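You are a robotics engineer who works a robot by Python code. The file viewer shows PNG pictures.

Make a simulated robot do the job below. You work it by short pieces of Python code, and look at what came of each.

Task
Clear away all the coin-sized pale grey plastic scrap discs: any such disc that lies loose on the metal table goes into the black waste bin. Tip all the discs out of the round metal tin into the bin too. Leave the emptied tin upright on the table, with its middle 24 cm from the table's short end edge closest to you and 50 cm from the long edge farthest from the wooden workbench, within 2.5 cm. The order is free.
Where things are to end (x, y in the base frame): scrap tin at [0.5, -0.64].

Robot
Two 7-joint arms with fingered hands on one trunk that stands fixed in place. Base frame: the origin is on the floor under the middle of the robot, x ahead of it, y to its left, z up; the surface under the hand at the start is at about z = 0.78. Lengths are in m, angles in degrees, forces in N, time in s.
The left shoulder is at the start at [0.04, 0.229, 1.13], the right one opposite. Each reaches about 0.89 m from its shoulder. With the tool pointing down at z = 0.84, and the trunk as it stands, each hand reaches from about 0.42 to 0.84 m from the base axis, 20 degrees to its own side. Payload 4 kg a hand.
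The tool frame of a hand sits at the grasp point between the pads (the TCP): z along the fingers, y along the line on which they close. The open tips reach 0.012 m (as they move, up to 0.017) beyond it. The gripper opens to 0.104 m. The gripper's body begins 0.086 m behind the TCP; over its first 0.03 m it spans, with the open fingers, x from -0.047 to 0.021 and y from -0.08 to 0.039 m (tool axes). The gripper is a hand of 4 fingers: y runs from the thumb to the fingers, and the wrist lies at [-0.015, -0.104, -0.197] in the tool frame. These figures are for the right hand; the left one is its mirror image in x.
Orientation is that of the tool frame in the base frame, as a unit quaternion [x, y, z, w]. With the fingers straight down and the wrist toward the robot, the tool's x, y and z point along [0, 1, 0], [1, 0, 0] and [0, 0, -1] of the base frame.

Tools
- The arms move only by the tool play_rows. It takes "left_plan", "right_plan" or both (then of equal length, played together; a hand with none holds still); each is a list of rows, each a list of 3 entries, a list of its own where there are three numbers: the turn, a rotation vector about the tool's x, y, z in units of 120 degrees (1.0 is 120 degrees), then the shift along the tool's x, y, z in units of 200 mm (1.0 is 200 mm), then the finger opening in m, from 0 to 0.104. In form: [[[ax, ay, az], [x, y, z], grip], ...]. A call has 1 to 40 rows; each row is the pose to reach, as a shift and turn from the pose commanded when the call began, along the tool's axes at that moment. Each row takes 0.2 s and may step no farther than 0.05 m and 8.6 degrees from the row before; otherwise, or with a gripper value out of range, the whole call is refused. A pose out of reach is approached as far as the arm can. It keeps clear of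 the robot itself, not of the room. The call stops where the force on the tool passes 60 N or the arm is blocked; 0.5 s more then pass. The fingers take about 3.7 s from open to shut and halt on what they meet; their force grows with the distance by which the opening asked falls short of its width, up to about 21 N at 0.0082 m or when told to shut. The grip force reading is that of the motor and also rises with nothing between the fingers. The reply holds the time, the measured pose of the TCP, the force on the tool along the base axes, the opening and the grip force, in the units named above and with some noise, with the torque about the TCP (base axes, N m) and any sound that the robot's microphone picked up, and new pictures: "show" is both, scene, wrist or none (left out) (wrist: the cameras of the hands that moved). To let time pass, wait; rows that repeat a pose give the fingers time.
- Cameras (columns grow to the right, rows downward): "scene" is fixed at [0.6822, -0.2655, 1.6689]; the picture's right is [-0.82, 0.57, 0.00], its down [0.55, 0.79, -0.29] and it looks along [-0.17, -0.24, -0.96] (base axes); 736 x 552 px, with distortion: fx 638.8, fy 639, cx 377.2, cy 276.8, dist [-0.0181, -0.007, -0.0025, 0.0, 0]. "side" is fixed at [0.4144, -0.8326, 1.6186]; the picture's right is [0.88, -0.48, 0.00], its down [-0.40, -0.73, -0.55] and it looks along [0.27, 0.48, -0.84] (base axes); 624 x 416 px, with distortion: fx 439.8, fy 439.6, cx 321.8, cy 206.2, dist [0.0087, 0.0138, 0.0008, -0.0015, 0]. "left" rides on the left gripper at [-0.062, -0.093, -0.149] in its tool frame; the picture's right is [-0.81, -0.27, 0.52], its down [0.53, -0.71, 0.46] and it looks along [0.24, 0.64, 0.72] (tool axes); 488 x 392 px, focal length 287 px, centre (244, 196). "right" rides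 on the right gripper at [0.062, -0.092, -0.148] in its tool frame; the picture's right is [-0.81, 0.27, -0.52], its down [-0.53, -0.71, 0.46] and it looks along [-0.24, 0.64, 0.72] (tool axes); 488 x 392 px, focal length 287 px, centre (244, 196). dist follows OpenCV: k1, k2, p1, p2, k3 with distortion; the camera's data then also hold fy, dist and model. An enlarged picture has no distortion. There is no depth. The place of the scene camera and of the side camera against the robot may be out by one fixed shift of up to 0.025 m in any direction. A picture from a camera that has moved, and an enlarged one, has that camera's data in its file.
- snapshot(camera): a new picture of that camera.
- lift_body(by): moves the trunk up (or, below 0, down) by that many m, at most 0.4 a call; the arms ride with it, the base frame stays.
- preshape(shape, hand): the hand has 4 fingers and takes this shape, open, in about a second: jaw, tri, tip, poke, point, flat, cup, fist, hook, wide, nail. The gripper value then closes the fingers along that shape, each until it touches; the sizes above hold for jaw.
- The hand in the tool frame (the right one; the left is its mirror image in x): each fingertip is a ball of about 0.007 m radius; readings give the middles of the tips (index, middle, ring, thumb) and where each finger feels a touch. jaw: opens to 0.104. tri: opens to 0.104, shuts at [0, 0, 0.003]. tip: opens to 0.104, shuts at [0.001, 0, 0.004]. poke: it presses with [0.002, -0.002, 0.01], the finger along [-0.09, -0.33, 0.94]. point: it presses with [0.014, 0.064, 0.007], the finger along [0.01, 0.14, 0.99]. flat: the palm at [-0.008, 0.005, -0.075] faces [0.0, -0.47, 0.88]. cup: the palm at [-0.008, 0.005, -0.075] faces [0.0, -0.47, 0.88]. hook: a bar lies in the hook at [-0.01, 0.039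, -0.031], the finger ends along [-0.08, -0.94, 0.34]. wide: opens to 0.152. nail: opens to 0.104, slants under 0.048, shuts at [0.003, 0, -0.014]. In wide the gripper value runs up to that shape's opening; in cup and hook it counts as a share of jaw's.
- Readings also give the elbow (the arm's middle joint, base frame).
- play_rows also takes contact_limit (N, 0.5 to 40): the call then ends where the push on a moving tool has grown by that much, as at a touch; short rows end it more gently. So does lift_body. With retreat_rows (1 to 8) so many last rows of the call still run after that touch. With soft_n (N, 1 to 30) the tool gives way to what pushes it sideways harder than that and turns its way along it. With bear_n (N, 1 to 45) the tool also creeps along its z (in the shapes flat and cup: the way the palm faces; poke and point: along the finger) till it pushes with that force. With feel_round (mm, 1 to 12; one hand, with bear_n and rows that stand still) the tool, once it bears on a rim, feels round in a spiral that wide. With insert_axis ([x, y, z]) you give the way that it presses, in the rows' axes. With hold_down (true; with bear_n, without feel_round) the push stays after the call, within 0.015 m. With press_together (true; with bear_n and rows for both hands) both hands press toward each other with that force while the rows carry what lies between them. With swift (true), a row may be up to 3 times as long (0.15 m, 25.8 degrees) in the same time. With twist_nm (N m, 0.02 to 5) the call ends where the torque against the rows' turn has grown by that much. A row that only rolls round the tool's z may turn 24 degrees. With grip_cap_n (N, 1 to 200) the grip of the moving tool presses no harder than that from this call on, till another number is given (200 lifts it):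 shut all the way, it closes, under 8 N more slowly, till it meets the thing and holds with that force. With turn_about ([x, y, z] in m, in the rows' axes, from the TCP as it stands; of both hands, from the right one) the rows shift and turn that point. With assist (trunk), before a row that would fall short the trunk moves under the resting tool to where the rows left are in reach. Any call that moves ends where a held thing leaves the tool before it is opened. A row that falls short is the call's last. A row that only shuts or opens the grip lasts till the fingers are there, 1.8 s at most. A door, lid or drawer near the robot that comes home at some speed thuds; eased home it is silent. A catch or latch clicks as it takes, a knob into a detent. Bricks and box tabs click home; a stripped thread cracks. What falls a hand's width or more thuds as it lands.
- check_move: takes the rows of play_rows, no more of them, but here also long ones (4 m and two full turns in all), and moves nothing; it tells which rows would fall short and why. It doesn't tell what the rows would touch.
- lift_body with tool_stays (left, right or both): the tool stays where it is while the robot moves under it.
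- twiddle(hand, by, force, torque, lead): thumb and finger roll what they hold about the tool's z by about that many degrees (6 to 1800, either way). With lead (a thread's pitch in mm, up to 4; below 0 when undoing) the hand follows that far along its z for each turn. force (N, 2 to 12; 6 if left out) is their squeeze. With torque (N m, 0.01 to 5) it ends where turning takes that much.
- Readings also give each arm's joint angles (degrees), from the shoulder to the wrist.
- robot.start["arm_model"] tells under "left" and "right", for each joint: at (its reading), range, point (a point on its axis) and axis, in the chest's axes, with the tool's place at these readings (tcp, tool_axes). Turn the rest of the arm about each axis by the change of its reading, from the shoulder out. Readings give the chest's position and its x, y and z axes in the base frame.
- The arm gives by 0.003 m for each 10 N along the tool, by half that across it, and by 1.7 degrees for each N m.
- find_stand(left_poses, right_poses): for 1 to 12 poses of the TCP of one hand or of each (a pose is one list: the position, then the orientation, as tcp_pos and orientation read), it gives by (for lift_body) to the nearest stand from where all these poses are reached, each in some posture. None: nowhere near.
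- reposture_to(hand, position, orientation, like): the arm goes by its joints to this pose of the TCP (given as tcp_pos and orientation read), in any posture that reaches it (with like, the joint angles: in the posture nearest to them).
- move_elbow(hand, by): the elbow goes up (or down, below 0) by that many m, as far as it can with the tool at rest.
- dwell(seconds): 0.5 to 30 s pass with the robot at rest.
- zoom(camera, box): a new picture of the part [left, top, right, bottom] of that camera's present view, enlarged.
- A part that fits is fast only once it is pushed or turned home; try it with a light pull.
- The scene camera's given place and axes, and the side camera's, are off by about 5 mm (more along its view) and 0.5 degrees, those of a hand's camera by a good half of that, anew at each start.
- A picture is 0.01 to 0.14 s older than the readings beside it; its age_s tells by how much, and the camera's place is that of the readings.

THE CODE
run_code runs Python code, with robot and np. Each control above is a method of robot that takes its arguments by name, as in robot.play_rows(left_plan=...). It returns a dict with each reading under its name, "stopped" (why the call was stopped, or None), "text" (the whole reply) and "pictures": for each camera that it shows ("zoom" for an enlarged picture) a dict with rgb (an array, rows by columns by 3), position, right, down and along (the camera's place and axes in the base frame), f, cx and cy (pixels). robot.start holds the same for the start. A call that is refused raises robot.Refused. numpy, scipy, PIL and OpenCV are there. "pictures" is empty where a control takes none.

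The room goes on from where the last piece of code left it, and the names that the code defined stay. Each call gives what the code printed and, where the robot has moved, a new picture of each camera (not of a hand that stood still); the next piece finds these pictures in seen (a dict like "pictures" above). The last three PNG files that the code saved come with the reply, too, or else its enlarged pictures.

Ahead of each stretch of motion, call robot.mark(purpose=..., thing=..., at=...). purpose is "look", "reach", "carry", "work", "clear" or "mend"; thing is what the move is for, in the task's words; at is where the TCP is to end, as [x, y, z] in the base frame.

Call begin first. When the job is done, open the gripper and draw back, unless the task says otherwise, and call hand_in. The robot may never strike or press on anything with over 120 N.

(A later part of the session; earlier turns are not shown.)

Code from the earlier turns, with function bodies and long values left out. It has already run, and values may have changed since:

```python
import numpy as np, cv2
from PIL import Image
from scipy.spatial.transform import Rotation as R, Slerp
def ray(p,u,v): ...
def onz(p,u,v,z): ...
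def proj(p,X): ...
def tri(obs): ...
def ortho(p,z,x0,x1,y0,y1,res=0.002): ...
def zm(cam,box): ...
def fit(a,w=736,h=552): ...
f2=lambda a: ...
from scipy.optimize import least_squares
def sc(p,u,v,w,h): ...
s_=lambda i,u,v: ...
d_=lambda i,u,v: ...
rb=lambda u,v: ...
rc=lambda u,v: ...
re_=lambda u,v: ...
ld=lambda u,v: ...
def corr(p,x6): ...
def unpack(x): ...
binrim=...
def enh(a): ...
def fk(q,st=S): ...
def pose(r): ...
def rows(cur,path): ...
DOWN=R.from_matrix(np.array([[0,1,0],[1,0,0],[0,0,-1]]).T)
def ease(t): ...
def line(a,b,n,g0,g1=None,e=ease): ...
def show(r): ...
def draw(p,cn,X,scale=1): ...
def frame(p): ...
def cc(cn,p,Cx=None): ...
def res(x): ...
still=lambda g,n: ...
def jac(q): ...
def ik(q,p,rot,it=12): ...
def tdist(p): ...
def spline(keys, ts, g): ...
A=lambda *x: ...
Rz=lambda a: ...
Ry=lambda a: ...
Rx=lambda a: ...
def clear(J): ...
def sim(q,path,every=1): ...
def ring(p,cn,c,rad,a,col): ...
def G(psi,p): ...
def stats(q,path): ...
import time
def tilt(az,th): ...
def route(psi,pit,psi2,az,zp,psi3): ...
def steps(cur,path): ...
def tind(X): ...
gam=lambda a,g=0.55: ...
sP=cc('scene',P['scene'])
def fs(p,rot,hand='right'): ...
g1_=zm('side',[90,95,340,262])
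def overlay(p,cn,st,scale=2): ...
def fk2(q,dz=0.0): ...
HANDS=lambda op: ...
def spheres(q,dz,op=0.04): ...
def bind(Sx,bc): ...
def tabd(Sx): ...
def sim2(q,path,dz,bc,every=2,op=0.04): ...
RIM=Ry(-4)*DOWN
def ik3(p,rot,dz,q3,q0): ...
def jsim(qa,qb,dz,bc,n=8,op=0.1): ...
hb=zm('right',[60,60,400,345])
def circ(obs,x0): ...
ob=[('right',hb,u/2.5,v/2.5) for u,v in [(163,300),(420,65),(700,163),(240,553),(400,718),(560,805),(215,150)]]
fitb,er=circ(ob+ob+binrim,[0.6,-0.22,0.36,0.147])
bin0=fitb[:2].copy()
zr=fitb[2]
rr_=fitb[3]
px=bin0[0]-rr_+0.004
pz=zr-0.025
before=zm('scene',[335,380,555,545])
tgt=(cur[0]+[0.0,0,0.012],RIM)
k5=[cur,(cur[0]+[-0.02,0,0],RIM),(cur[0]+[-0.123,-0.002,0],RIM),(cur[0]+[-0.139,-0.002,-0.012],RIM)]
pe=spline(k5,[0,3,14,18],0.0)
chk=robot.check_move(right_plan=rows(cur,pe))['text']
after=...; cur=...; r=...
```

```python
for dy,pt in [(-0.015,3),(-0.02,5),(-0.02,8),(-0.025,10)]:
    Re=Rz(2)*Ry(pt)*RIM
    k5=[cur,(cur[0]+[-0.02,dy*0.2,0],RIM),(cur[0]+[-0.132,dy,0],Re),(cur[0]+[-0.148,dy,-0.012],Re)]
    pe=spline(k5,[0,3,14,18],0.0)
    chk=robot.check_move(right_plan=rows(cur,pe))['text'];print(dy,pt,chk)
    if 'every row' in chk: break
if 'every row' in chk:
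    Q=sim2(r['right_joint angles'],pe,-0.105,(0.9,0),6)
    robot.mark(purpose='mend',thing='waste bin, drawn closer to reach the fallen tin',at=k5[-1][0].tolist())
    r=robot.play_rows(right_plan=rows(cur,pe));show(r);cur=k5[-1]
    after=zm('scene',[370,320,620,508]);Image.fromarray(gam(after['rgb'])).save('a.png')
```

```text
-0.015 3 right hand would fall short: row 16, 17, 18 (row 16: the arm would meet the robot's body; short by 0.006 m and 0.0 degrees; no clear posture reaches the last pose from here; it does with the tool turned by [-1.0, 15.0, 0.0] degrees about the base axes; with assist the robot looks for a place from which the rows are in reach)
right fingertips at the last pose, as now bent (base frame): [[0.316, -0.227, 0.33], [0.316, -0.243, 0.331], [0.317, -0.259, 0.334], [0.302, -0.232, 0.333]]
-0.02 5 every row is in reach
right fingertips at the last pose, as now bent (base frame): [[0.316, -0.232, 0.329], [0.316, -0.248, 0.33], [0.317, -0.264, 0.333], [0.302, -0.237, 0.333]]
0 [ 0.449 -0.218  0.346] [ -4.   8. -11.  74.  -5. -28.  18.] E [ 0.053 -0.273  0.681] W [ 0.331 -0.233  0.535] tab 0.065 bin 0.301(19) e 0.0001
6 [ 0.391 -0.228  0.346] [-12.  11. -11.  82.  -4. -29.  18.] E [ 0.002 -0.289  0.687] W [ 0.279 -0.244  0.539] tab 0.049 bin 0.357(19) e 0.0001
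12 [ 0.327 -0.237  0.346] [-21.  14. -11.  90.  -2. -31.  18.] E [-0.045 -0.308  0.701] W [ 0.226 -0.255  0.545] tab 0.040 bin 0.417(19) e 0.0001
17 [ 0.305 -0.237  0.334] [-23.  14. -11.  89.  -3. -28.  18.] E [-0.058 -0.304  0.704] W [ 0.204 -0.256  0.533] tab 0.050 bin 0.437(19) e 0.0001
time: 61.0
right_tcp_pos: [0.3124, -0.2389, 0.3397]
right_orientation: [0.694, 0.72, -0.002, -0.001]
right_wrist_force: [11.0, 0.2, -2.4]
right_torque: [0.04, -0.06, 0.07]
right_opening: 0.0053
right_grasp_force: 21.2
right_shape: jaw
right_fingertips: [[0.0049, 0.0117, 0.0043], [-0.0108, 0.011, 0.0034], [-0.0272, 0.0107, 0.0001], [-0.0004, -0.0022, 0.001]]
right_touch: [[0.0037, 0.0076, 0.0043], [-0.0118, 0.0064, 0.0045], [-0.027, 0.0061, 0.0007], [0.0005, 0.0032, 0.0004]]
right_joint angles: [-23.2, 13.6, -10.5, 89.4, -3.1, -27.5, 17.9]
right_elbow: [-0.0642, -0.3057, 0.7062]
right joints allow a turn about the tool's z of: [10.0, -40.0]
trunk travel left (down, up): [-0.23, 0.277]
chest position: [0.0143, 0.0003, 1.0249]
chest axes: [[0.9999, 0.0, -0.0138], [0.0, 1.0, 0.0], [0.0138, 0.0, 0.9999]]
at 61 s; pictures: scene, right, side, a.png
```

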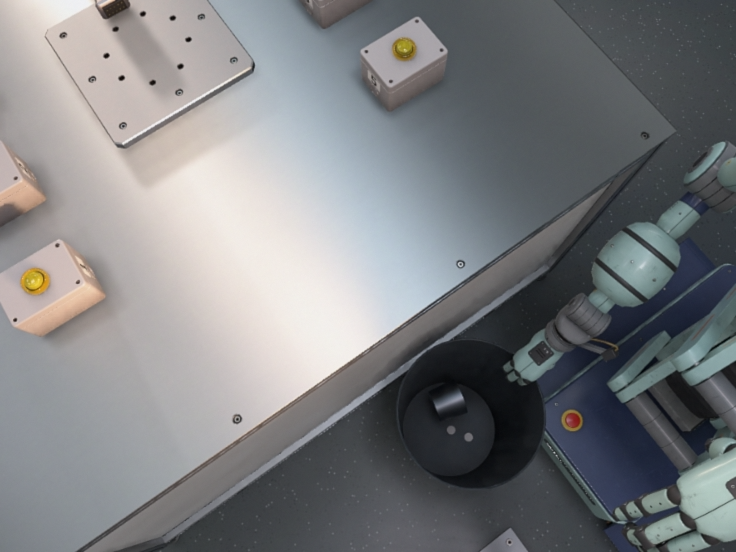

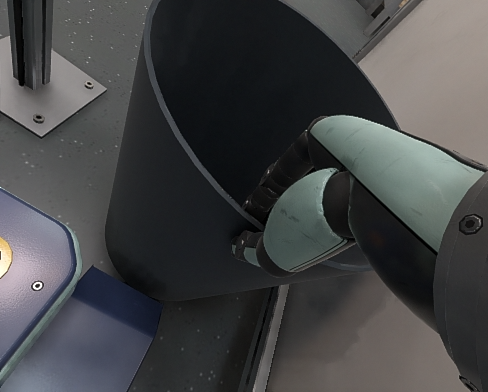

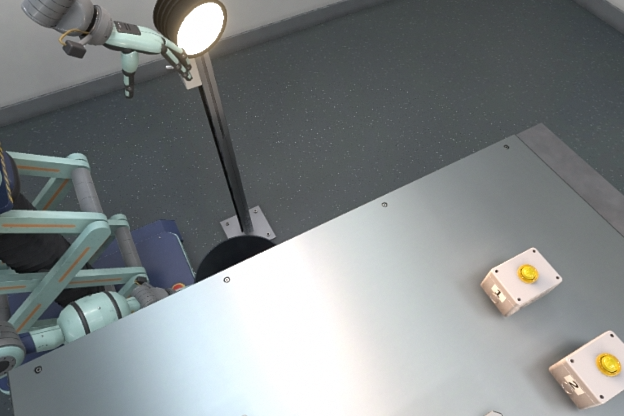

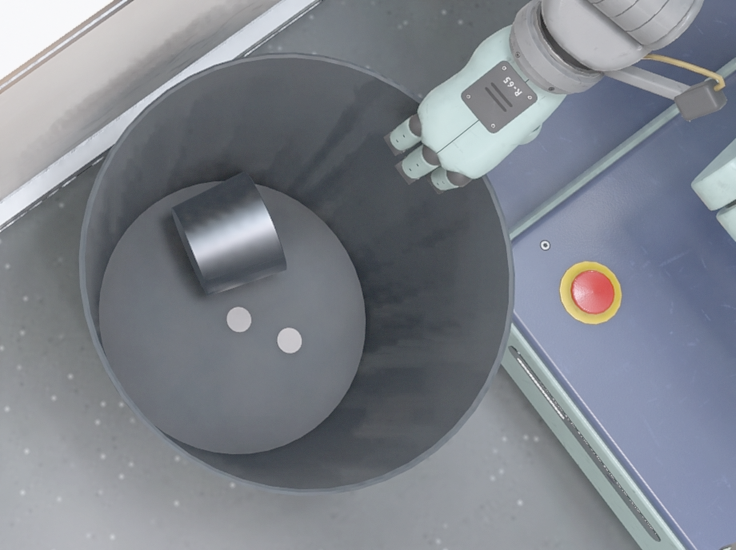

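```python
def circz(p,cn,uvs,z_):
    Q=[onz(cc(cn,p),u,v,z_) for u,v in uvs]
    s=least_squares(lambda x:[np.hypot(*(k[:2]-x[:2]))-x[2] for k in Q],np.r_[np.mean(Q,0)[:2],0.1]);return s.x
print('rim',circz(after,'scene',[(80,260),(295,53),(514,280),(310,492),(140,420),(143,115)],0.36))
print('bot',circz(after,'scene',[(99,312),(366,318),(235,454),(330,408),(138,222)],0.012))
print('rim0',circz(before,'scene',[(34,275),(280,20),(537,285),(290,545)],0.36))
print('bot0',circz(before,'scene',[(103,278),(409,280),(258,439),(250,120)],0.012))
hb=zm('right',[0,130,326,392]);Image.fromarray(fit(gam(hb['rgb']),1220,980)).save('a.png')
hq=cc('right',seen['right'])
print('cover low corner',tri([(hq,93,265),(sP,519,417)]),tri([(hq,162,303),(sP,494,384)]),'top',tri([(hq,156,335),(sP,511.5,370.5)]))
print('base screw',tri([(hq,37.5,286),(cc('scene',after),545,245)]))
```

```text
rim [ 0.4544 -0.2411  0.1493]
bot [ 0.4682 -0.2351  0.1147]
rim0 [ 0.5961 -0.2206  0.1495]
bot0 [ 0.5954 -0.2209  0.1152]
cover low corner (array([ 0.3249, -0.1591,  0.0985]), [np.float64(0.0008018314179860873), np.float64(0.0008018314179861587)]) (array([ 0.3253, -0.2566,  0.0986]), [np.float64(0.0005754840005250178), np.float64(0.0005754840005251873)]) top (array([ 0.2809, -0.2581,  0.1423]), [np.float64(0.00013092576169292195), np.float64(0.0001309257616928525)])
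base screw (array([ 0.2607, -0.1398,  0.2018]), [np.float64(0.00012155295902953372), np.float64(0.00012155295902956158)])
at 61 s; pictures: a.png
```

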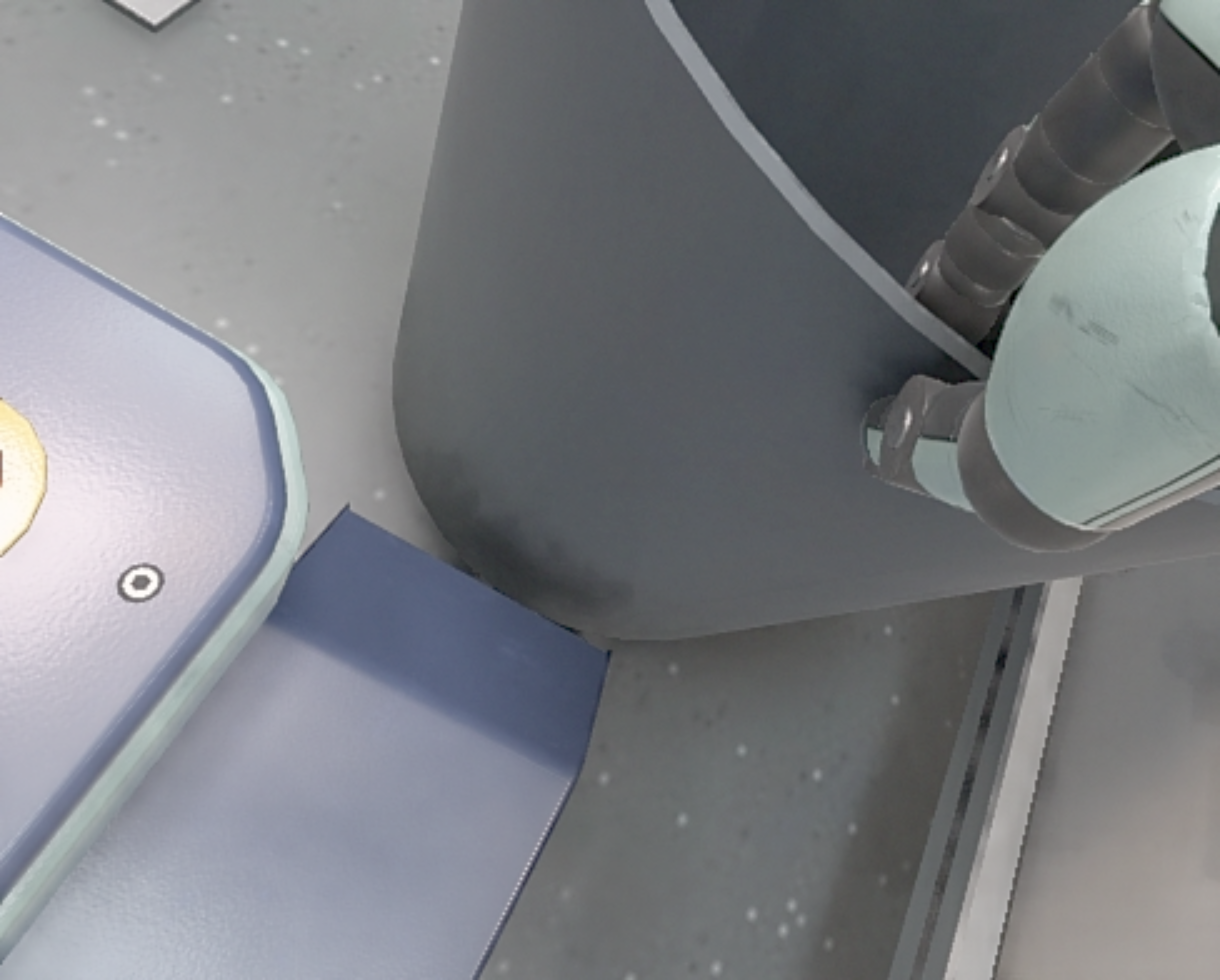

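```python
tgt=(A(0.3235,-0.2345,0.334),Rz(2)*Ry(2)*RIM)
r=robot.play_rows(right_plan=rows(cur,line(cur,tgt,4,0.0)));show(r);cur=tgt
after=zm('scene',[370,320,620,508]);Image.fromarray(gam(after['rgb'])).save('a.png')
def intool(p,cn,u,v,pm,rm,x0):
    o,d_r=ray(cc(cn,p),u,v);o=rm.inv().apply(o-pm);d_r=rm.inv().apply(d_r);return o+d_r*(x0-o[0])/d_r[0]
pm_,rm_=A(0.6509,-0.2713,0.805),R.from_quat([0.778,0.582,-0.06,0.229])
for n,u,v,x0 in [('ringMCP',1033,262,-0.04),('PIP',1115,317,-0.04),('DIP',1135,367,-0.037),('tip',1126,385,-0.027),('thMCP',900,340,0),('thIP',928,410,-0.008),('thtip',947,435,0),('thbase',903,290,0),('back',950,190,0.015)]:
    print(n,intool(g1_,'side',u/2,v/2,pm_,rm_,x0))
pm_,rm_=A(0.6558,-0.5501,0.8837),R.from_quat([0.871,0.387,0.274,-0.124])
hz=zm('right',[210,105,410,285]);Image.fromarray(fit(gam(hz['rgb']),976,784)).save('b.png')
```

```text
time: 62.2
right_tcp_pos: [0.3232, -0.2358, 0.3356]
right_orientation: [0.695, 0.719, 0.01, 0.011]
right_wrist_force: [-0.9, -0.5, -4.5]
right_torque: [0.02, 0.01, 0.02]
right_opening: 0.0047
right_grasp_force: 20.6
right_shape: jaw
right_fingertips: [[0.0042, 0.0107, 0.0035], [-0.011, 0.0097, 0.0033], [-0.0271, 0.0099, -0.0004], [-0.0001, -0.004, 0.0017]]
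right_touch: [[0.0036, 0.0052, 0.0029], [-0.0105, 0.0053, 0.0046], [-0.0269, 0.0043, 0.0002], [-0.0006, 0.0005, 0.0008]]
right_joint angles: [-22.0, 12.1, -9.8, 87.0, -4.7, -24.7, 17.9]
right_elbow: [-0.0581, -0.2986, 0.7002]
right joints allow a turn about the tool's z of: [10.0, -50.0]
trunk travel left (down, up): [-0.23, 0.277]
chest position: [0.0141, 0.0003, 1.0249]
chest axes: [[0.9999, 0.0, -0.0136], [0.0, 1.0, 0.0001], [0.0136, -0.0001, 0.9999]]
ringMCP [-0.04    0.0291 -0.085 ]
PIP [-0.04    0.0511 -0.045 ]
DIP [-0.037   0.0497 -0.0158]
tip [-0.027   0.0417 -0.0027]
thMCP [ 0.     -0.0451 -0.0532]
thIP [-0.008  -0.0474 -0.0186]
thtip [ 0.     -0.0467  0.0024]
thbase [ 0.     -0.0332 -0.0758]
back [ 0.015   0.0035 -0.1044]
at 62 s; pictures: scene, right, side, a.png, b.png
```

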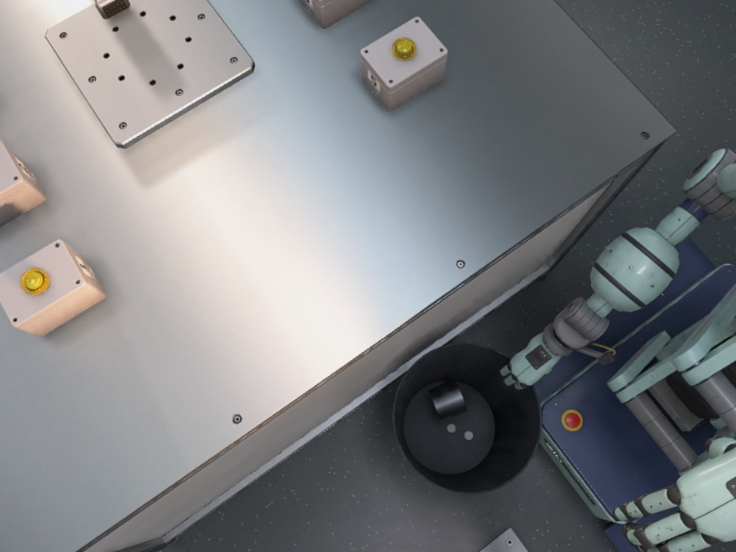

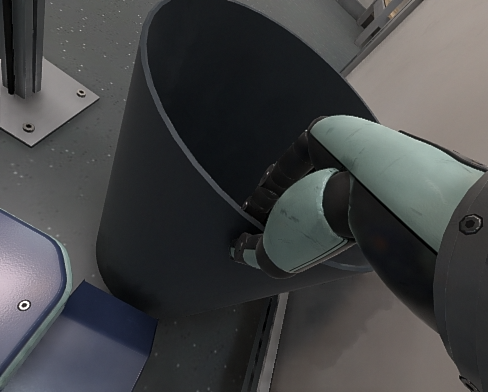

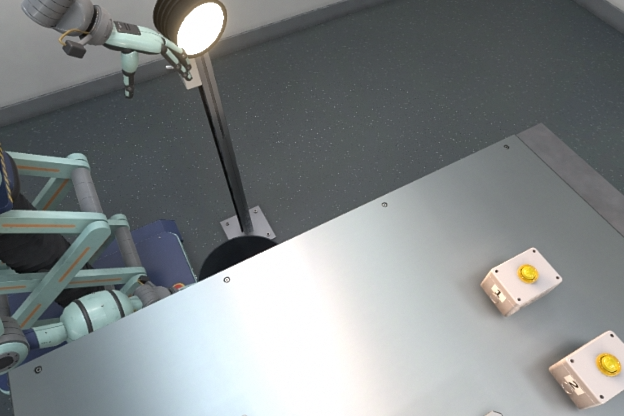

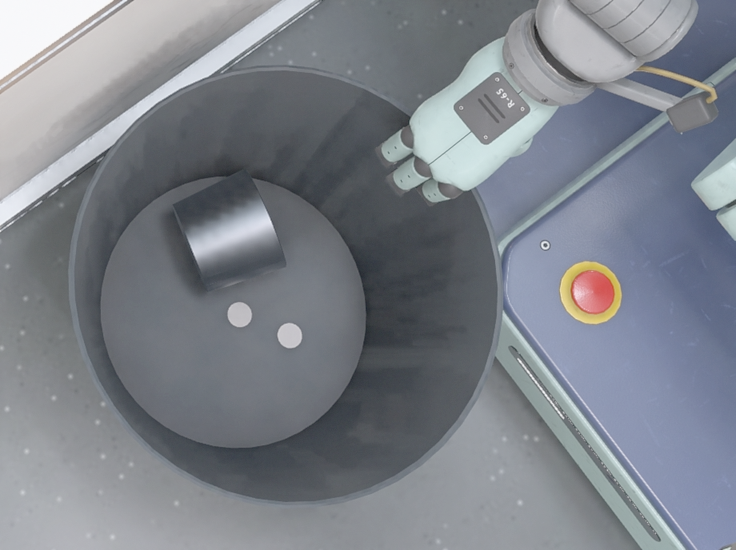

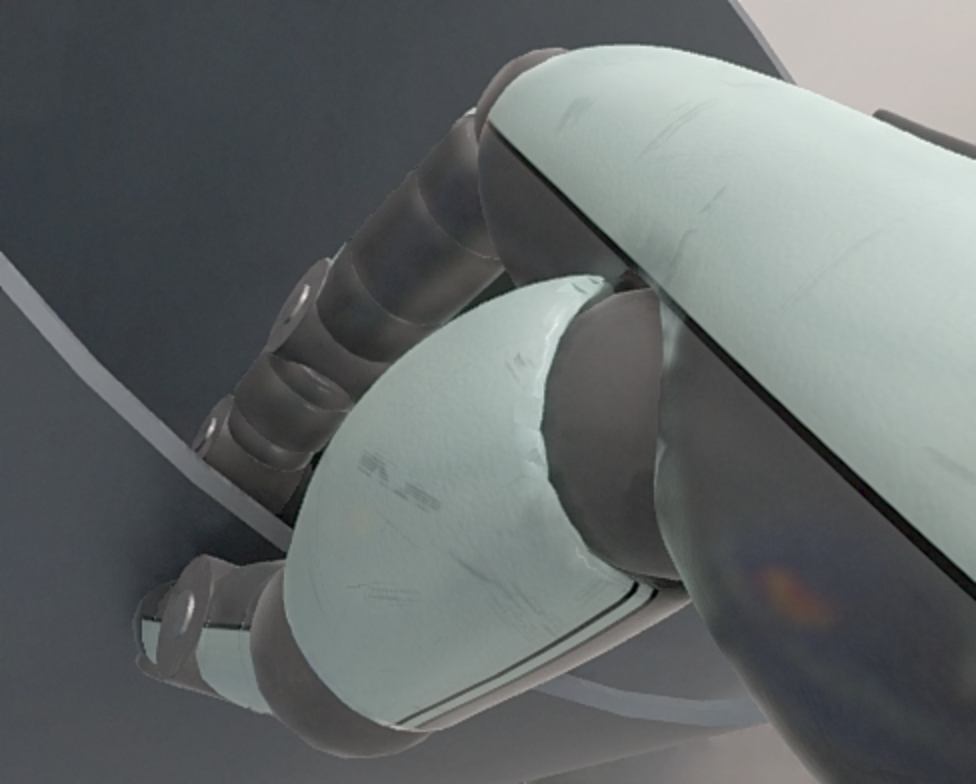

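```python
rimc=circz(after,'scene',[(69,275),(275,66),(503,290),(295,504)],0.36);botc=circz(after,'scene',[(100,310),(366,313),(235,448)],0.012);print(rimc,botc)
cs=np.array([onz(cc('scene',after),*uv,0.052) for uv in [(245,171),(285,265),(205,289),(173,207)]]);print(cs)
bin1=A(0.468,-0.237)
mouth=(cs[0]+cs[1])/2+[0.001,0,0];bott=(cs[2]+cs[3])/2+[0.001,0,0];axd=(bott-mouth)/np.linalg.norm(bott-mouth);hd=np.degrees(np.arctan2(axd[1],axd[0]));print(mouth,bott,hd)
def HANDS(op):
    k=op/0.076;L=[[-0.015,-0.083,-0.17,0.033],[-0.015,-0.058,-0.14,0.036],[-0.026,-0.022,-0.113,0.02],[0.0,-0.022,-0.113,0.02],[-0.032,0.008,-0.092,0.015],[0.006,0.008,-0.092,0.015],
      [0.065,-0.099,-0.156,0.02],[0.003,-0.035,-0.074,0.016],[0.002,-0.032-0.013*k,-0.05,0.011],[0,-0.02-0.027*k,-0.017,0.01],[0,-0.008-op/2,0.003,0.008]]
    for x0,x1 in [(0.014,0.006),(-0.036,-0.027)]:
        L+=[[x0,0.028,-0.076,0.01],[(x0+x1)/2,0.03+0.021*k,-0.037,0.011],[x1,0.018+0.032*k,-0.012,0.009],[x1,0.007+op/2,0.003,0.008]]
    return np.array(L)
REV=Rz(180)*DOWN
def Hor(yaw,pitch,lean): return Rz(yaw)*Rx(-lean)*Ry(-pitch)*REV
lip=mouth+0.003*axd;lip[2]=0.096
t0=time.time();resl=[]
for yaw in [hd-10,hd,hd+12]:
  for pitch in [12,20,28,36]:
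    for lean in [4,10,16]:
      rot=Hor(yaw,pitch,lean);tip=lip+0.008*axd+[0,0,-0.018];p=tip-rot.apply([-0.002,0.033,0.004])
      for q3,q0 in [(-140,[55,15,-140,35,-40,45,0]),(-115,[55,15,-115,35,-65,45,0]),(140,[55,-15,140,35,40,45,0])]:
        q,e=ik3(p,rot,-0.336,q3,q0);Sx,_,_,J=spheres(q,-0.336,0.05);bd=bind(Sx,bin1)
        if e<0.002: resl.append((min(bd.min(),tabd(Sx).min()),round(yaw),pitch,lean,q.round(),bd.argmin(),round(bd.min(),3),round(tabd(Sx).min(),3),J[5].round(3),J[3].round(3)))
resl.sort(key=lambda a:-a[0])
for a in resl[:22]:print(*a[1:])
print(time.time()-t0)
```

```text
[ 0.4655 -0.2393  0.1488] [ 0.4644 -0.239   0.1157]
[[ 0.3903 -0.3265  0.052 ]
 [ 0.4109 -0.2429  0.052 ]
 [ 0.4788 -0.2664  0.052 ]
 [ 0.4598 -0.3377  0.052 ]]
[ 0.4016 -0.2847  0.052 ] [ 0.4703 -0.3021  0.052 ] -14.183772596559946
-14 20 16 [  50.    6. -140.   21.  -57.   57.   34.] 20 0.02 0.065 [ 0.49  -0.227  0.301] [ 0.296 -0.246  0.551]
-14 20 16 [  47.    9. -115.   21.  -83.   61.   36.] 20 0.02 0.065 [ 0.49  -0.227  0.301] [ 0.288 -0.254  0.544]
-14 20 16 [ 50.  -7. 140.  21.  32.  54.  18.] 20 0.02 0.065 [ 0.49  -0.227  0.301] [ 0.296 -0.209  0.551]
-24 28 16 [ 56. -13. 140.  39.  39.  39.  19.] 20 0.019 0.068 [ 0.469 -0.226  0.307] [ 0.315 -0.173  0.579]
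-24 28 16 [  56.   12. -140.   39.  -69.   47.   57.] 20 0.019 0.057 [ 0.469 -0.226  0.307] [ 0.316 -0.281  0.579]
-14 20 10 [ 54.  -8. 140.  32.  43.  48.   4.] 20 0.017 0.045 [ 0.484 -0.25   0.308] [ 0.312 -0.201  0.569]
-14 20 10 [  54.   12. -140.   32.  -55.   50.   33.] 20 0.017 0.045 [ 0.484 -0.25   0.308] [ 0.309 -0.28   0.571]
-2 20 16 [  53.    9. -140.   32.  -68.   53.   35.] 20 0.017 0.077 [ 0.476 -0.212  0.301] [ 0.308 -0.261  0.566]
-2 20 16 [ 53. -12. 140.  32.  29.  46.   8.] 20 0.017 0.079 [ 0.476 -0.212  0.301] [ 0.307 -0.179  0.567]
-2 20 16 [  48.   13. -115.   32.  -93.   60.   36.] 20 0.017 0.061 [ 0.476 -0.212  0.301] [ 0.292 -0.277  0.552]
-14 20 10 [  49.   16. -115.   32.  -81.   57.   36.] 3 0.017 0.043 [ 0.484 -0.25   0.308] [ 0.294 -0.295  0.558]
-24 28 10 [ 58. -13. 140.  46.  54.  36.   3.] 20 0.016 0.048 [ 0.459 -0.248  0.314] [ 0.323 -0.172  0.59 ]
-24 28 10 [  58.   17. -140.   46.  -68.   40.   56.] 20 0.016 0.03 [ 0.459 -0.248  0.314] [ 0.32  -0.308  0.592]
-24 28 16 [  49.   17. -115.   39.  -93.   55.   59.] 3 0.016 0.036 [ 0.469 -0.226  0.307] [ 0.294 -0.302  0.56 ]
-14 28 16 [  57.   13. -140.   44.  -77.   45.   56.] 20 0.016 0.052 [ 0.458 -0.217  0.307] [ 0.318 -0.286  0.583]
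-14 28 16 [ 57. -15. 140.  44.  38.  35.  11.] 2 0.015 0.074 [ 0.458 -0.217  0.307] [ 0.316 -0.159  0.585]
-24 36 16 [  58.   15. -140.   51.  -89.   42.   77.] 20 0.015 0.041 [ 0.439 -0.212  0.309] [ 0.321 -0.297  0.59 ]
-2 20 10 [  49.   17. -115.   37.  -88.   57.   32.] 20 0.015 0.036 [ 0.475 -0.236  0.308] [ 0.294 -0.302  0.56 ]
-2 20 10 [ 56. -11. 140.  37.  40.  43.  -5.] 20 0.015 0.058 [ 0.475 -0.236  0.308] [ 0.315 -0.183  0.577]
-2 20 10 [  56.   12. -140.   37.  -64.   49.   30.] 20 0.015 0.055 [ 0.475 -0.236  0.308] [ 0.314 -0.283  0.577]
-14 28 10 [  59.   17. -140.   49.  -74.   39.   52.] 20 0.013 0.029 [ 0.452 -0.241  0.314] [ 0.321 -0.309  0.595]
-14 28 10 [ 59. -14. 140.  49.  54.  33.  -6.] 20 0.013 0.053 [ 0.452 -0.241  0.314] [ 0.323 -0.162  0.593]
3.2121622562408447
at 62 s; pictures: none, as the robot has not moved
```

```python
bin1=A(0.466,-0.239)
GR=Hor(hd-4,28,15)
pup=A(0.345,-0.235,0.42)
Q=sim2(r['right_joint angles'],line(cur,(pup,RIM),4,0.05),-0.105,bin1,1,0.05);qa=Q[-1]
for pE in [A(0.47,-0.27,0.43),A(0.52,-0.27,0.42)]:
    qE,e=ik3(pE,GR,-0.105,-140,[70,15,-140,55,-60,45,50]);print('qE',qE.round(),e)
    jsim(qa,qE,-0.105,bin1,8,0.05)
for qm in [A(42,6,-35,30,-25,-10,25),A(48,10,-60,32,-30,-15,25)]:
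    print('via',qm);jsim(qa,qm,-0.105,bin1,5,0.05);jsim(qm,qE,-0.105,bin1,6,0.05)
```

```text
0 [ 0.327 -0.235  0.347] [-22.  12. -10.  89.  -4. -26.  18.] E [-0.054 -0.298  0.701] W [ 0.215 -0.253  0.539] tab 0.054 bin 0.019(18) e 0.0001
1 [ 0.334 -0.235  0.377] [-24.  13.  -9.  96.  -4. -31.  18.] E [-0.062 -0.301  0.705] W [ 0.22  -0.252  0.568] tab 0.055 bin 0.010(18) e 0.0001
2 [ 0.342 -0.235  0.407] [-25.  13.  -8. 102.  -4. -36.  18.] E [-0.067 -0.304  0.707] W [ 0.225 -0.25   0.597] tab 0.055 bin 0.026(18) e 0.0001
3 [ 0.345 -0.235  0.42 ] [-25.  13.  -8. 105.  -4. -37.  18.] E [-0.069 -0.305  0.708] W [ 0.227 -0.25   0.609] tab 0.056 bin 0.037(18) e 0.0001
qE [  74.   19. -140.   66.  -79.   50.   68.] 6.0977541735708485e-15
[ 0.345 -0.235  0.42 ] E [-0.069 -0.305  0.708] tab 0.056 bin 0.037(18)
[ 0.432 -0.106  0.467] E [-0.002 -0.301  0.69 ] tab 0.037 bin 0.074(18)
[0.464 0.02  0.523] E [ 0.066 -0.297  0.685] tab 0.041 bin 0.157(18)
[0.443 0.124 0.559] E [ 0.132 -0.296  0.695] tab 0.042 bin 0.220(1)
[0.389 0.179 0.554] E [ 0.193 -0.296  0.717] tab 0.042 bin 0.219(1)
[0.339 0.166 0.504] E [ 0.248 -0.299  0.75 ] tab 0.039 bin 0.202(14)
[0.33  0.077 0.435] E [ 0.295 -0.304  0.793] tab 0.035 bin 0.150(14)
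[ 0.378 -0.078  0.395] E [ 0.333 -0.311  0.845] tab 0.047 bin 0.023(18)
[ 0.47 -0.27  0.43] E [ 0.36  -0.32   0.904] tab 0.072 bin 0.104(21)
qE [  69.   12. -140.   46.  -67.   54.   53.] 5.919092065495992e-16
[ 0.345 -0.235  0.42 ] E [-0.069 -0.305  0.708] tab 0.056 bin 0.037(18)
[ 0.418 -0.104  0.445] E [-0.005 -0.296  0.689] tab 0.042 bin 0.054(18)
[0.445 0.022 0.48 ] E [ 0.059 -0.287  0.683] tab 0.051 bin 0.129(18)
[0.427 0.122 0.501] E [ 0.122 -0.281  0.69 ] tab 0.057 bin 0.198(1)
[0.383 0.173 0.488] E [ 0.182 -0.276  0.708] tab 0.062 bin 0.190(1)
[0.346 0.155 0.441] E [ 0.236 -0.274  0.737] tab 0.064 bin 0.164(14)
[0.35  0.064 0.384] E [ 0.284 -0.274  0.775] tab 0.064 bin 0.104(14)
[ 0.413 -0.088  0.361] E [ 0.325 -0.277  0.821] tab 0.068 bin -0.003(18)
[ 0.52 -0.27  0.42] E [ 0.357 -0.282  0.876] tab 0.088 bin 0.074(18)
via [ 42.   6. -35.  30. -25. -10.  25.]
[ 0.345 -0.235  0.42 ] E [-0.069 -0.305  0.708] tab 0.056 bin 0.037(18)
[ 0.426 -0.212  0.395] E [ 0.006 -0.293  0.687] tab 0.045 bin 0.061(17)
[ 0.509 -0.192  0.389] E [ 0.085 -0.282  0.684] tab 0.056 bin 0.048(22)
[ 0.591 -0.18   0.403] E [ 0.162 -0.27   0.7  ] tab 0.068 bin 0.035(18)
[ 0.671 -0.182  0.436] E [ 0.233 -0.259  0.733] tab 0.079 bin 0.057(18)
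[ 0.744 -0.2    0.49 ] E [ 0.295 -0.248  0.781] tab 0.090 bin 0.144(18)
[ 0.744 -0.2    0.49 ] E [ 0.295 -0.248  0.781] tab 0.090 bin 0.144(18)
[ 0.763 -0.111  0.538] E [ 0.309 -0.247  0.797] tab 0.092 bin 0.186(14)
[ 0.736 -0.034  0.544] E [ 0.321 -0.249  0.811] tab 0.092 bin 0.191(14)
[ 0.678 -0.001  0.511] E [ 0.332 -0.253  0.826] tab 0.092 bin 0.188(14)
[ 0.611 -0.033  0.46 ] E [ 0.341 -0.26   0.841] tab 0.091 bin 0.129(22)
[ 0.555 -0.128  0.419] E [ 0.35  -0.27   0.858] tab 0.089 bin 0.025(22)
[ 0.52 -0.27  0.42] E [ 0.357 -0.282  0.876] tab 0.088 bin 0.074(18)
via [ 48.  10. -60.  32. -30. -15.  25.]
[ 0.345 -0.235  0.42 ] E [-0.069 -0.305  0.708] tab 0.056 bin 0.037(18)
[ 0.424 -0.181  0.397] E [ 0.013 -0.296  0.687] tab 0.042 bin 0.049(18)
[ 0.504 -0.142  0.393] E [ 0.097 -0.287  0.686] tab 0.051 bin 0.021(22)
[ 0.586 -0.13   0.408] E [ 0.178 -0.278  0.707] tab 0.060 bin 0.024(18)
[ 0.674 -0.151  0.448] E [ 0.251 -0.27   0.746] tab 0.068 bin 0.078(18)
[ 0.765 -0.206  0.523] E [ 0.312 -0.263  0.802] tab 0.077 bin 0.172(14)
[ 0.765 -0.206  0.523] E [ 0.312 -0.263  0.802] tab 0.077 bin 0.172(14)
[ 0.763 -0.124  0.536] E [ 0.321 -0.262  0.813] tab 0.080 bin 0.178(14)
[ 0.728 -0.065  0.52 ] E [ 0.33  -0.263  0.824] tab 0.082 bin 0.181(14)
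[ 0.673 -0.048  0.483] E [ 0.337 -0.265  0.836] tab 0.084 bin 0.164(20)
[ 0.611 -0.08   0.442] E [ 0.344 -0.269  0.848] tab 0.085 bin 0.081(22)
[ 0.558 -0.159  0.415] E [ 0.351 -0.275  0.862] tab 0.087 bin 0.023(26)
[ 0.52 -0.27  0.42] E [ 0.357 -0.282  0.876] tab 0.088 bin 0.074(18)
at 62 s; pictures: none, as the robot has not moved
```

```python
pE=A(0.555,-0.265,0.435)
k6=[cur,(cur[0]+[0.003,0,0.055],cur[1]),(A(0.47,-0.22,0.43),Rz(25)*Ry(8)*DOWN),(A(0.58,-0.21,0.44),Rz(85)*Ry(22)*DOWN),(pE,GR)]
pf=spline(k6,[0,3,9,18,30],0.05);print(steps(cur,pf))
Q=sim2(r['right_joint angles'],pf,-0.105,bin1,2,0.05)
q=Q[-1]
for q3 in [-60,-80,-100,-120,-140]:
    q,e=ik3(pE,GR,-0.105,q3,q);Sx,_,_,J=spheres(q,-0.105);print(q.round(),round(e,4),J[3].round(3),tabd(Sx).min().round(3))
qE=q
jsim(Q[-1],qE,-0.105,bin1,4,0.05)
print(robot.check_move(right_plan=rows(cur,pf))['text'])
```

```text
(np.float64(0.03251956680188628), np.float64(8.82615331779988))
0 [ 0.324 -0.234  0.346] [-22.  13. -10.  89.  -4. -26.  18.] E [-0.055 -0.3    0.702] W [ 0.213 -0.253  0.539] tab 0.052 bin 0.022(18) e 0.0001
2 [ 0.326 -0.234  0.389] [-25.  15. -10. 100.  -3. -34.  18.] E [-0.069 -0.311  0.709] W [ 0.216 -0.253  0.582] tab 0.051 bin 0.022(18) e 0.0002
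4 [ 0.358 -0.231  0.408] [-19.  19. -13. 101.   4. -41.  15.] E [-0.035 -0.335  0.706] W [ 0.256 -0.257  0.605] tab 0.012 bin 0.027(18) e 0.0001
6 [ 0.419 -0.225  0.422] [ -5.  24. -20.  95.  17. -48.   7.] E [ 0.046 -0.362  0.705] W [ 0.337 -0.264  0.627] tab -0.024 bin 0.075(18) e 0.0001
8 [ 0.47 -0.22  0.43] [  8.  26. -27.  85.  29. -52.  -4.] E [ 0.117 -0.367  0.714] W [ 0.407 -0.266  0.64 ] tab -0.029 bin 0.101(21) e 0.0001
10 [ 0.504 -0.217  0.434] [ 18.  25. -32.  76.  37. -55. -17.] E [ 0.167 -0.363  0.728] W [ 0.457 -0.264  0.647] tab -0.025 bin 0.076(26) e 0.0001
12 [ 0.536 -0.214  0.437] [ 28.  23. -37.  65.  46. -57. -35.] E [ 0.218 -0.346  0.746] W [ 0.509 -0.259  0.654] tab -0.008 bin 0.056(26) e 0.0001
14 [ 0.563 -0.212  0.439] [ 37.  18. -41.  50.  52. -61. -54.] E [ 0.264 -0.319  0.768] W [ 0.554 -0.251  0.659] tab 0.019 bin 0.049(26) e 0.0001
16 [ 0.578 -0.21   0.44 ] [ 44.  13. -43.  36.  55. -63. -72.] E [ 0.3   -0.286  0.792] W [ 0.584 -0.24   0.661] tab 0.053 bin 0.049(26) e 0.0001
18 [ 0.58  -0.211  0.44 ] [ 49.   9. -46.  25.  57. -65. -88.] E [ 0.32  -0.259  0.811] W [ 0.598 -0.229  0.662] tab 0.081 bin 0.046(26) e 0.0001
20 [ 0.576 -0.219  0.439] [  54.    3.  -48.   11.   57.  -66. -106.] E [ 0.339 -0.224  0.835] W [ 0.604 -0.22   0.662] tab 0.102 bin 0.044(26) e 0.0012
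22 [ 0.571 -0.231  0.438] [  54.    2.  -51.   11.   54.  -70. -119.] E [ 0.338 -0.219  0.834] W [ 0.602 -0.21   0.659] tab 0.109 bin 0.048(26) e 0.0027
24 [ 0.564 -0.244  0.437] [  53.    3.  -55.   13.   50.  -74. -130.] E [ 0.334 -0.221  0.827] W [ 0.598 -0.202  0.654] tab 0.103 bin 0.057(26) e 0.0002
26 [ 0.559 -0.256  0.436] [  49.    8.  -59.   27.   48.  -79. -134.] E [ 0.318 -0.254  0.808] W [ 0.587 -0.197  0.65 ] tab 0.087 bin 0.069(26) e 0.0001
28 [ 0.555 -0.264  0.435] [  48.   11.  -62.   32.   46.  -81. -138.] E [ 0.311 -0.267  0.802] W [ 0.579 -0.196  0.647] tab 0.072 bin 0.073(18) e 0.0001
29 [ 0.555 -0.265  0.435] [  48.   11.  -62.   33.   46.  -81. -139.] E [ 0.31  -0.269  0.801] W [ 0.577 -0.196  0.647] tab 0.070 bin 0.072(18) e 0.0002
[  47.   11.  -60.   33.   44.  -81. -139.] 0.0 [ 0.309 -0.268  0.799] 0.071
[  53.   13.  -80.   33.   62.  -76. -135.] 0.0 [ 0.322 -0.276  0.816] 0.067
[  58.   13. -100.   33.   80.  -71. -133.] 0.0 [ 0.334 -0.276  0.834] 0.073
[  63.   11. -120.   33.   99.  -65. -133.] 0.0 [ 0.346 -0.268  0.851] 0.087
[  67.    7. -140.   33.  119.  -60. -136.] 0.0 [ 0.356 -0.254  0.866] 0.096
[ 0.555 -0.265  0.435] E [ 0.31  -0.269  0.801] tab 0.070 bin 0.072(18)
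[ 0.556 -0.226  0.431] E [ 0.323 -0.261  0.815] tab 0.082 bin 0.067(26)
[ 0.55  -0.214  0.427] E [ 0.335 -0.255  0.83 ] tab 0.091 bin 0.064(26)
[ 0.547 -0.228  0.426] E [ 0.345 -0.253  0.847] tab 0.099 bin 0.067(18)
[ 0.555 -0.265  0.435] E [ 0.356 -0.254  0.866] tab 0.096 bin 0.072(18)
right hand would fall short: row 20, 21, 22, 23, 24, 25, 26 (row 20: the arm is stretched; short by 0.004 m and 7.0 degrees; another posture of the arm reaches the last pose; with assist the robot looks for a place from which the rows are in reach)
right fingertips at the last pose, as now bent (base frame): [[0.547, -0.269, 0.429], [0.552, -0.255, 0.425], [0.555, -0.239, 0.424], [0.56, -0.267, 0.435]]
at 62 s; pictures: scene, side
```

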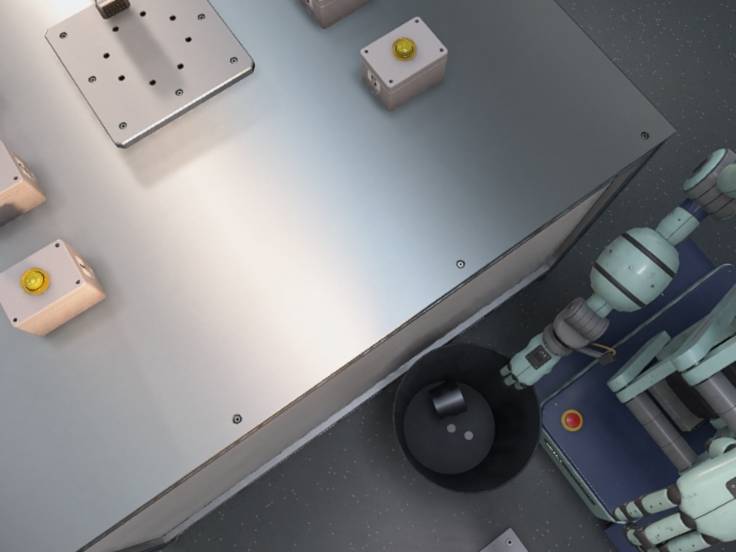

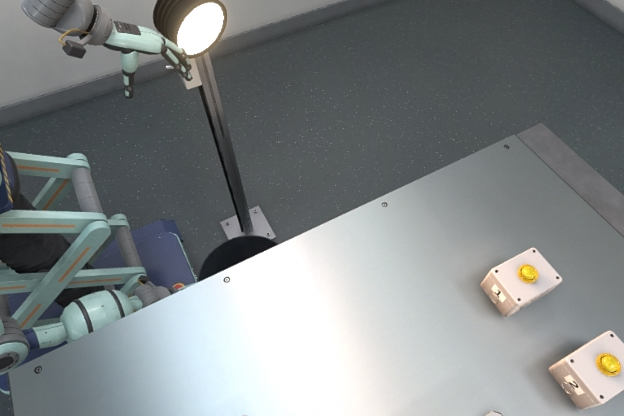

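```python
k6=[cur,(cur[0]+[0.003,0,0.055],cur[1]),(A(0.48,-0.222,0.425),Rz(-4)*DOWN),(A(0.645,-0.235,0.45),DOWN)]
pf=spline(k6,[0,3,8,14],0.05);print(steps(cur,pf))
Q=sim2(r['right_joint angles'],pf,-0.105,bin1,2,0.05)
pE=A(0.53,-0.275,0.445)
qE,e=ik3(pE,GR,-0.105,-138,qE);print(qE,e)
jsim(Q[-1],qE,-0.105,bin1,8,0.05)
print(robot.check_move(right_plan=rows(cur,pf))['text'])
tipT=lip+0.008*axd+[0,0.011,-0.018];pT=tipT-GR.apply([-0.002,0.033,0.004]);print(pT)
Q2=sim2(qE,line((pE,GR),(pT+[-0.02,0.012,0.06+0.23],GR),5,0.05),-0.105,bin1,1,0.05)
for dz in [-0.15,-0.2,-0.25,-0.3,-0.335]:
    Sx,p_,_,J=spheres(Q2[-1],dz,0.05);bd=bind(Sx,bin1);print(dz,p_.round(3),bd.min().round(3),bd.argmin(),tabd(Sx).min().round(3))
```

```text
(np.float64(0.04037482892661336), np.float64(1.8724164546802544))
0 [ 0.324 -0.234  0.346] [-22.  13. -10.  89.  -4. -26.  18.] E [-0.055 -0.3    0.702] W [ 0.213 -0.253  0.539] tab 0.052 bin 0.022(18) e 0.0001
2 [ 0.326 -0.234  0.389] [-25.  15. -10. 100.  -3. -34.  18.] E [-0.069 -0.311  0.709] W [ 0.216 -0.253  0.582] tab 0.051 bin 0.022(18) e 0.0002
4 [ 0.368 -0.23   0.407] [-19.  13. -10. 100.  -2. -41.  18.] E [-0.038 -0.302  0.697] W [ 0.259 -0.245  0.602] tab 0.043 bin 0.028(18) e 0.0001
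6 [ 0.446 -0.223  0.42 ] [ -7.  10. -10.  93.  -3. -47.  18.] E [ 0.034 -0.283  0.683] W [ 0.34  -0.232  0.616] tab 0.055 bin 0.092(18) e 0.0001
8 [ 0.512 -0.223  0.431] [  4.   9. -10.  83.  -1. -49.  17.] E [ 0.099 -0.276  0.685] W [ 0.407 -0.231  0.628] tab 0.062 bin 0.078(22) e 0.0001
10 [ 0.584 -0.228  0.441] [ 17.   9. -12.  69.   4. -47.  13.] E [ 0.171 -0.276  0.704] W [ 0.479 -0.24   0.639] tab 0.062 bin 0.061(26) e 0.0001
12 [ 0.637 -0.234  0.449] [ 27.   8. -13.  55.   8. -43.   9.] E [ 0.228 -0.272  0.731] W [ 0.532 -0.248  0.646] tab 0.066 bin 0.068(18) e 0.0001
13 [ 0.645 -0.235  0.45 ] [ 29.   8. -13.  52.   9. -42.   8.] E [ 0.237 -0.271  0.737] W [ 0.54  -0.25   0.647] tab 0.067 bin 0.069(18) e 0.0001
[  72.2668   14.4219 -138.       50.3115  110.5117  -56.118  -125.9348] 6.587701419627798e-16
[ 0.645 -0.235  0.45 ] E [ 0.237 -0.271  0.737] tab 0.067 bin 0.069(18)
[ 0.652 -0.159  0.472] E [ 0.261 -0.268  0.754] tab 0.070 bin 0.094(18)
[ 0.641 -0.104  0.481] E [ 0.282 -0.266  0.771] tab 0.072 bin 0.111(18)
[ 0.62  -0.073  0.477] E [ 0.301 -0.266  0.79 ] tab 0.072 bin 0.115(18)
[ 0.594 -0.069  0.466] E [ 0.317 -0.268  0.808] tab 0.073 bin 0.106(18)
[ 0.57  -0.09   0.451] E [ 0.331 -0.271  0.828] tab 0.075 bin 0.070(22)
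[ 0.551 -0.135  0.439] E [ 0.343 -0.277  0.849] tab 0.078 bin 0.042(22)
[ 0.538 -0.198  0.436] E [ 0.354 -0.285  0.871] tab 0.084 bin 0.056(26)
[ 0.53  -0.275  0.445] E [ 0.363 -0.295  0.895] tab 0.079 bin 0.089(18)
every row is in reach
right fingertips at the last pose, as now bent (base frame): [[0.656, -0.232, 0.447], [0.656, -0.247, 0.447], [0.656, -0.263, 0.45], [0.642, -0.236, 0.448]]
[ 0.4391 -0.2821  0.0969]
0 [ 0.519 -0.275  0.439] [  72.   15. -139.   53.  110.  -55. -124.] E [ 0.363 -0.298  0.896] W [ 0.542 -0.206  0.651] tab 0.078 bin 0.089(18) e 0.0001
1 [ 0.492 -0.273  0.425] [  72.   16. -141.   59.  107.  -51. -119.] E [ 0.361 -0.305  0.895] W [ 0.514 -0.204  0.637] tab 0.076 bin 0.093(18) e 0.0001
2 [ 0.457 -0.272  0.407] [  72.   16. -144.   64.  104.  -47. -112.] E [ 0.358 -0.309  0.891] W [ 0.48  -0.203  0.619] tab 0.076 bin 0.082(20) e 0.0001
3 [ 0.43  -0.271  0.392] [  71.   16. -146.   68.  101.  -43. -107.] E [ 0.356 -0.31   0.886] W [ 0.452 -0.202  0.604] tab 0.077 bin 0.052(20) e 0.0001
4 [ 0.419 -0.27   0.387] [  70.   16. -147.   69.   99.  -42. -105.] E [ 0.355 -0.309  0.884] W [ 0.441 -0.201  0.599] tab 0.075 bin 0.040(20) e 0.0001
-0.15 [ 0.419 -0.27   0.342] 0.027 20 0.045
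-0.2 [ 0.419 -0.27   0.292] 0.023 20 0.029
-0.25 [ 0.419 -0.27   0.242] 0.019 20 0.029
-0.3 [ 0.419 -0.27   0.192] 0.015 20 0.029
-0.335 [ 0.419 -0.27   0.157] 0.013 20 0.029
at 62 s; pictures: scene, side
```

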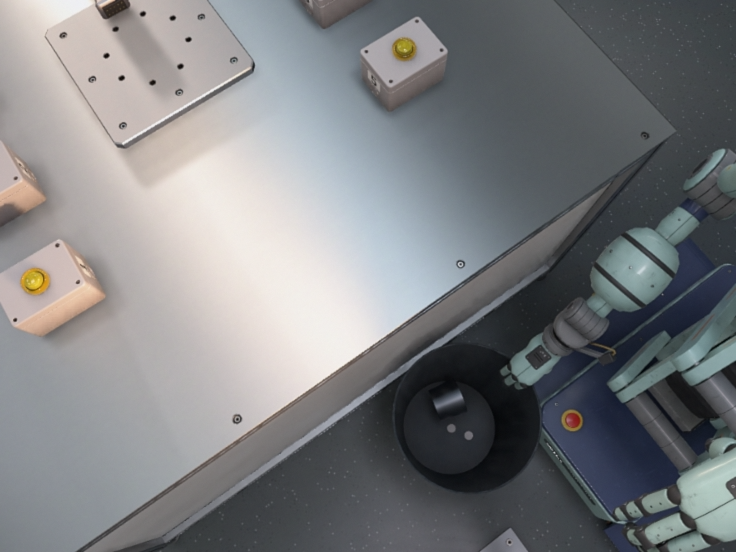

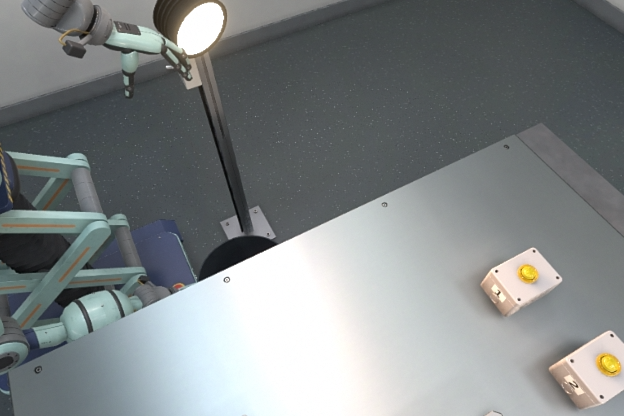

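```python
robot.mark(purpose='mend',thing='fallen tin in the waste bin',at=pT.tolist())
tgt=(cur[0]+[0,0,-0.002],cur[1])
r=robot.play_rows(right_plan=rows(cur,[(tgt[0],tgt[1],0.0),(tgt[0],tgt[1],0.035)]));show(r);cur=tgt
k6[0]=cur;pf=spline(k6,[0,3,8,14],[0.035,0.05,0.08,0.104])
if r['stopped'] is None and 'right_touch' not in r:
    r=robot.play_rows(right_plan=rows(cur,pf));show(r);cur=k6[-1]
    if r['stopped'] is None and np.abs(np.array(r['right_joint angles'])-Q[-1]).max()<15:
        r=robot.preshape(shape='tri',hand='right')
        r=robot.reposture_to(hand='right',position=pE.tolist(),orientation=GR.as_quat().tolist(),like=qE.tolist());show(r);cur=(pE,GR)
```

```text
time: 64.6
right_tcp_pos: [0.3246, -0.236, 0.3323]
right_orientation: [0.695, 0.719, 0.014, 0.011]
right_wrist_force: [0.5, -0.5, 0.4]
right_torque: [0.04, 0.0, -0.02]
right_opening: 0.0357
right_grasp_force: 0.0
right_shape: jaw
right_fingertips: [[0.0053, 0.0244, 0.0042], [-0.0104, 0.0253, 0.0049], [-0.027, 0.0251, 0.0002], [-0.001, -0.0257, 0.0028]]
right_joint angles: [-21.5, 12.2, -10.0, 85.9, -4.2, -23.7, 17.9]
right_elbow: [-0.0557, -0.2979, 0.7017]
right joints allow a turn about the tool's z of: [10.0, -50.0]
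trunk travel left (down, up): [-0.23, 0.277]
chest position: [0.0138, 0.0, 1.026]
chest axes: [[0.9999, 0.0, -0.0132], [0.0, 1.0, 0.0], [0.0132, 0.0, 0.9999]]
time: 67.9
right_tcp_pos: [0.6462, -0.235, 0.4478]
right_orientation: [0.707, 0.707, -0.002, -0.002]
right_wrist_force: [0.0, 0.6, -0.1]
right_torque: [0.02, -0.02, 0.03]
right_opening: 0.0954
right_grasp_force: 0.1
right_shape: jaw
right_fingertips: [[0.0068, 0.0556, 0.0044], [-0.0125, 0.0575, 0.0034], [-0.0283, 0.0556, 0.0003], [-0.0006, -0.0569, 0.0027]]
right_joint angles: [29.4, 11.6, -20.5, 53.2, 11.8, -42.0, 13.5]
right_elbow: [0.2307, -0.2874, 0.7402]
right joints allow a turn about the tool's z of: [60.0, -30.0]
trunk travel left (down, up): [-0.23, 0.277]
chest position: [0.0141, 0.0, 1.0255]
chest axes: [[0.9999, 0.0, -0.0136], [0.0, 1.0, 0.0], [0.0136, 0.0, 0.9999]]
time: 73.0
right_tcp_pos: [0.5298, -0.2753, 0.4448]
right_orientation: [-0.589, 0.762, -0.267, 0.036]
right_wrist_force: [0.3, 0.7, -0.6]
right_torque: [0.0, 0.02, 0.03]
right_opening: 0.1019
right_grasp_force: 0.0
right_shape: tri
right_fingertips: [[0.0074, 0.0592, 0.0036], [-0.0096, 0.0592, 0.0037], [-0.0253, -0.0065, -0.0555], [0.0002, -0.0603, 0.0026]]
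right_joint angles: [70.6, 16.6, -132.1, 51.4, 104.5, -58.6, -124.4]
right_elbow: [0.3538, -0.306, 0.8965]
trunk travel left (down, up): [-0.23, 0.277]
chest position: [0.0142, 0.0, 1.0256]
chest axes: [[0.9999, 0.0, -0.0137], [0.0, 1.0, 0.0], [0.0137, 0.0, 0.9999]]
at 73 s; pictures: scene, right, side
```

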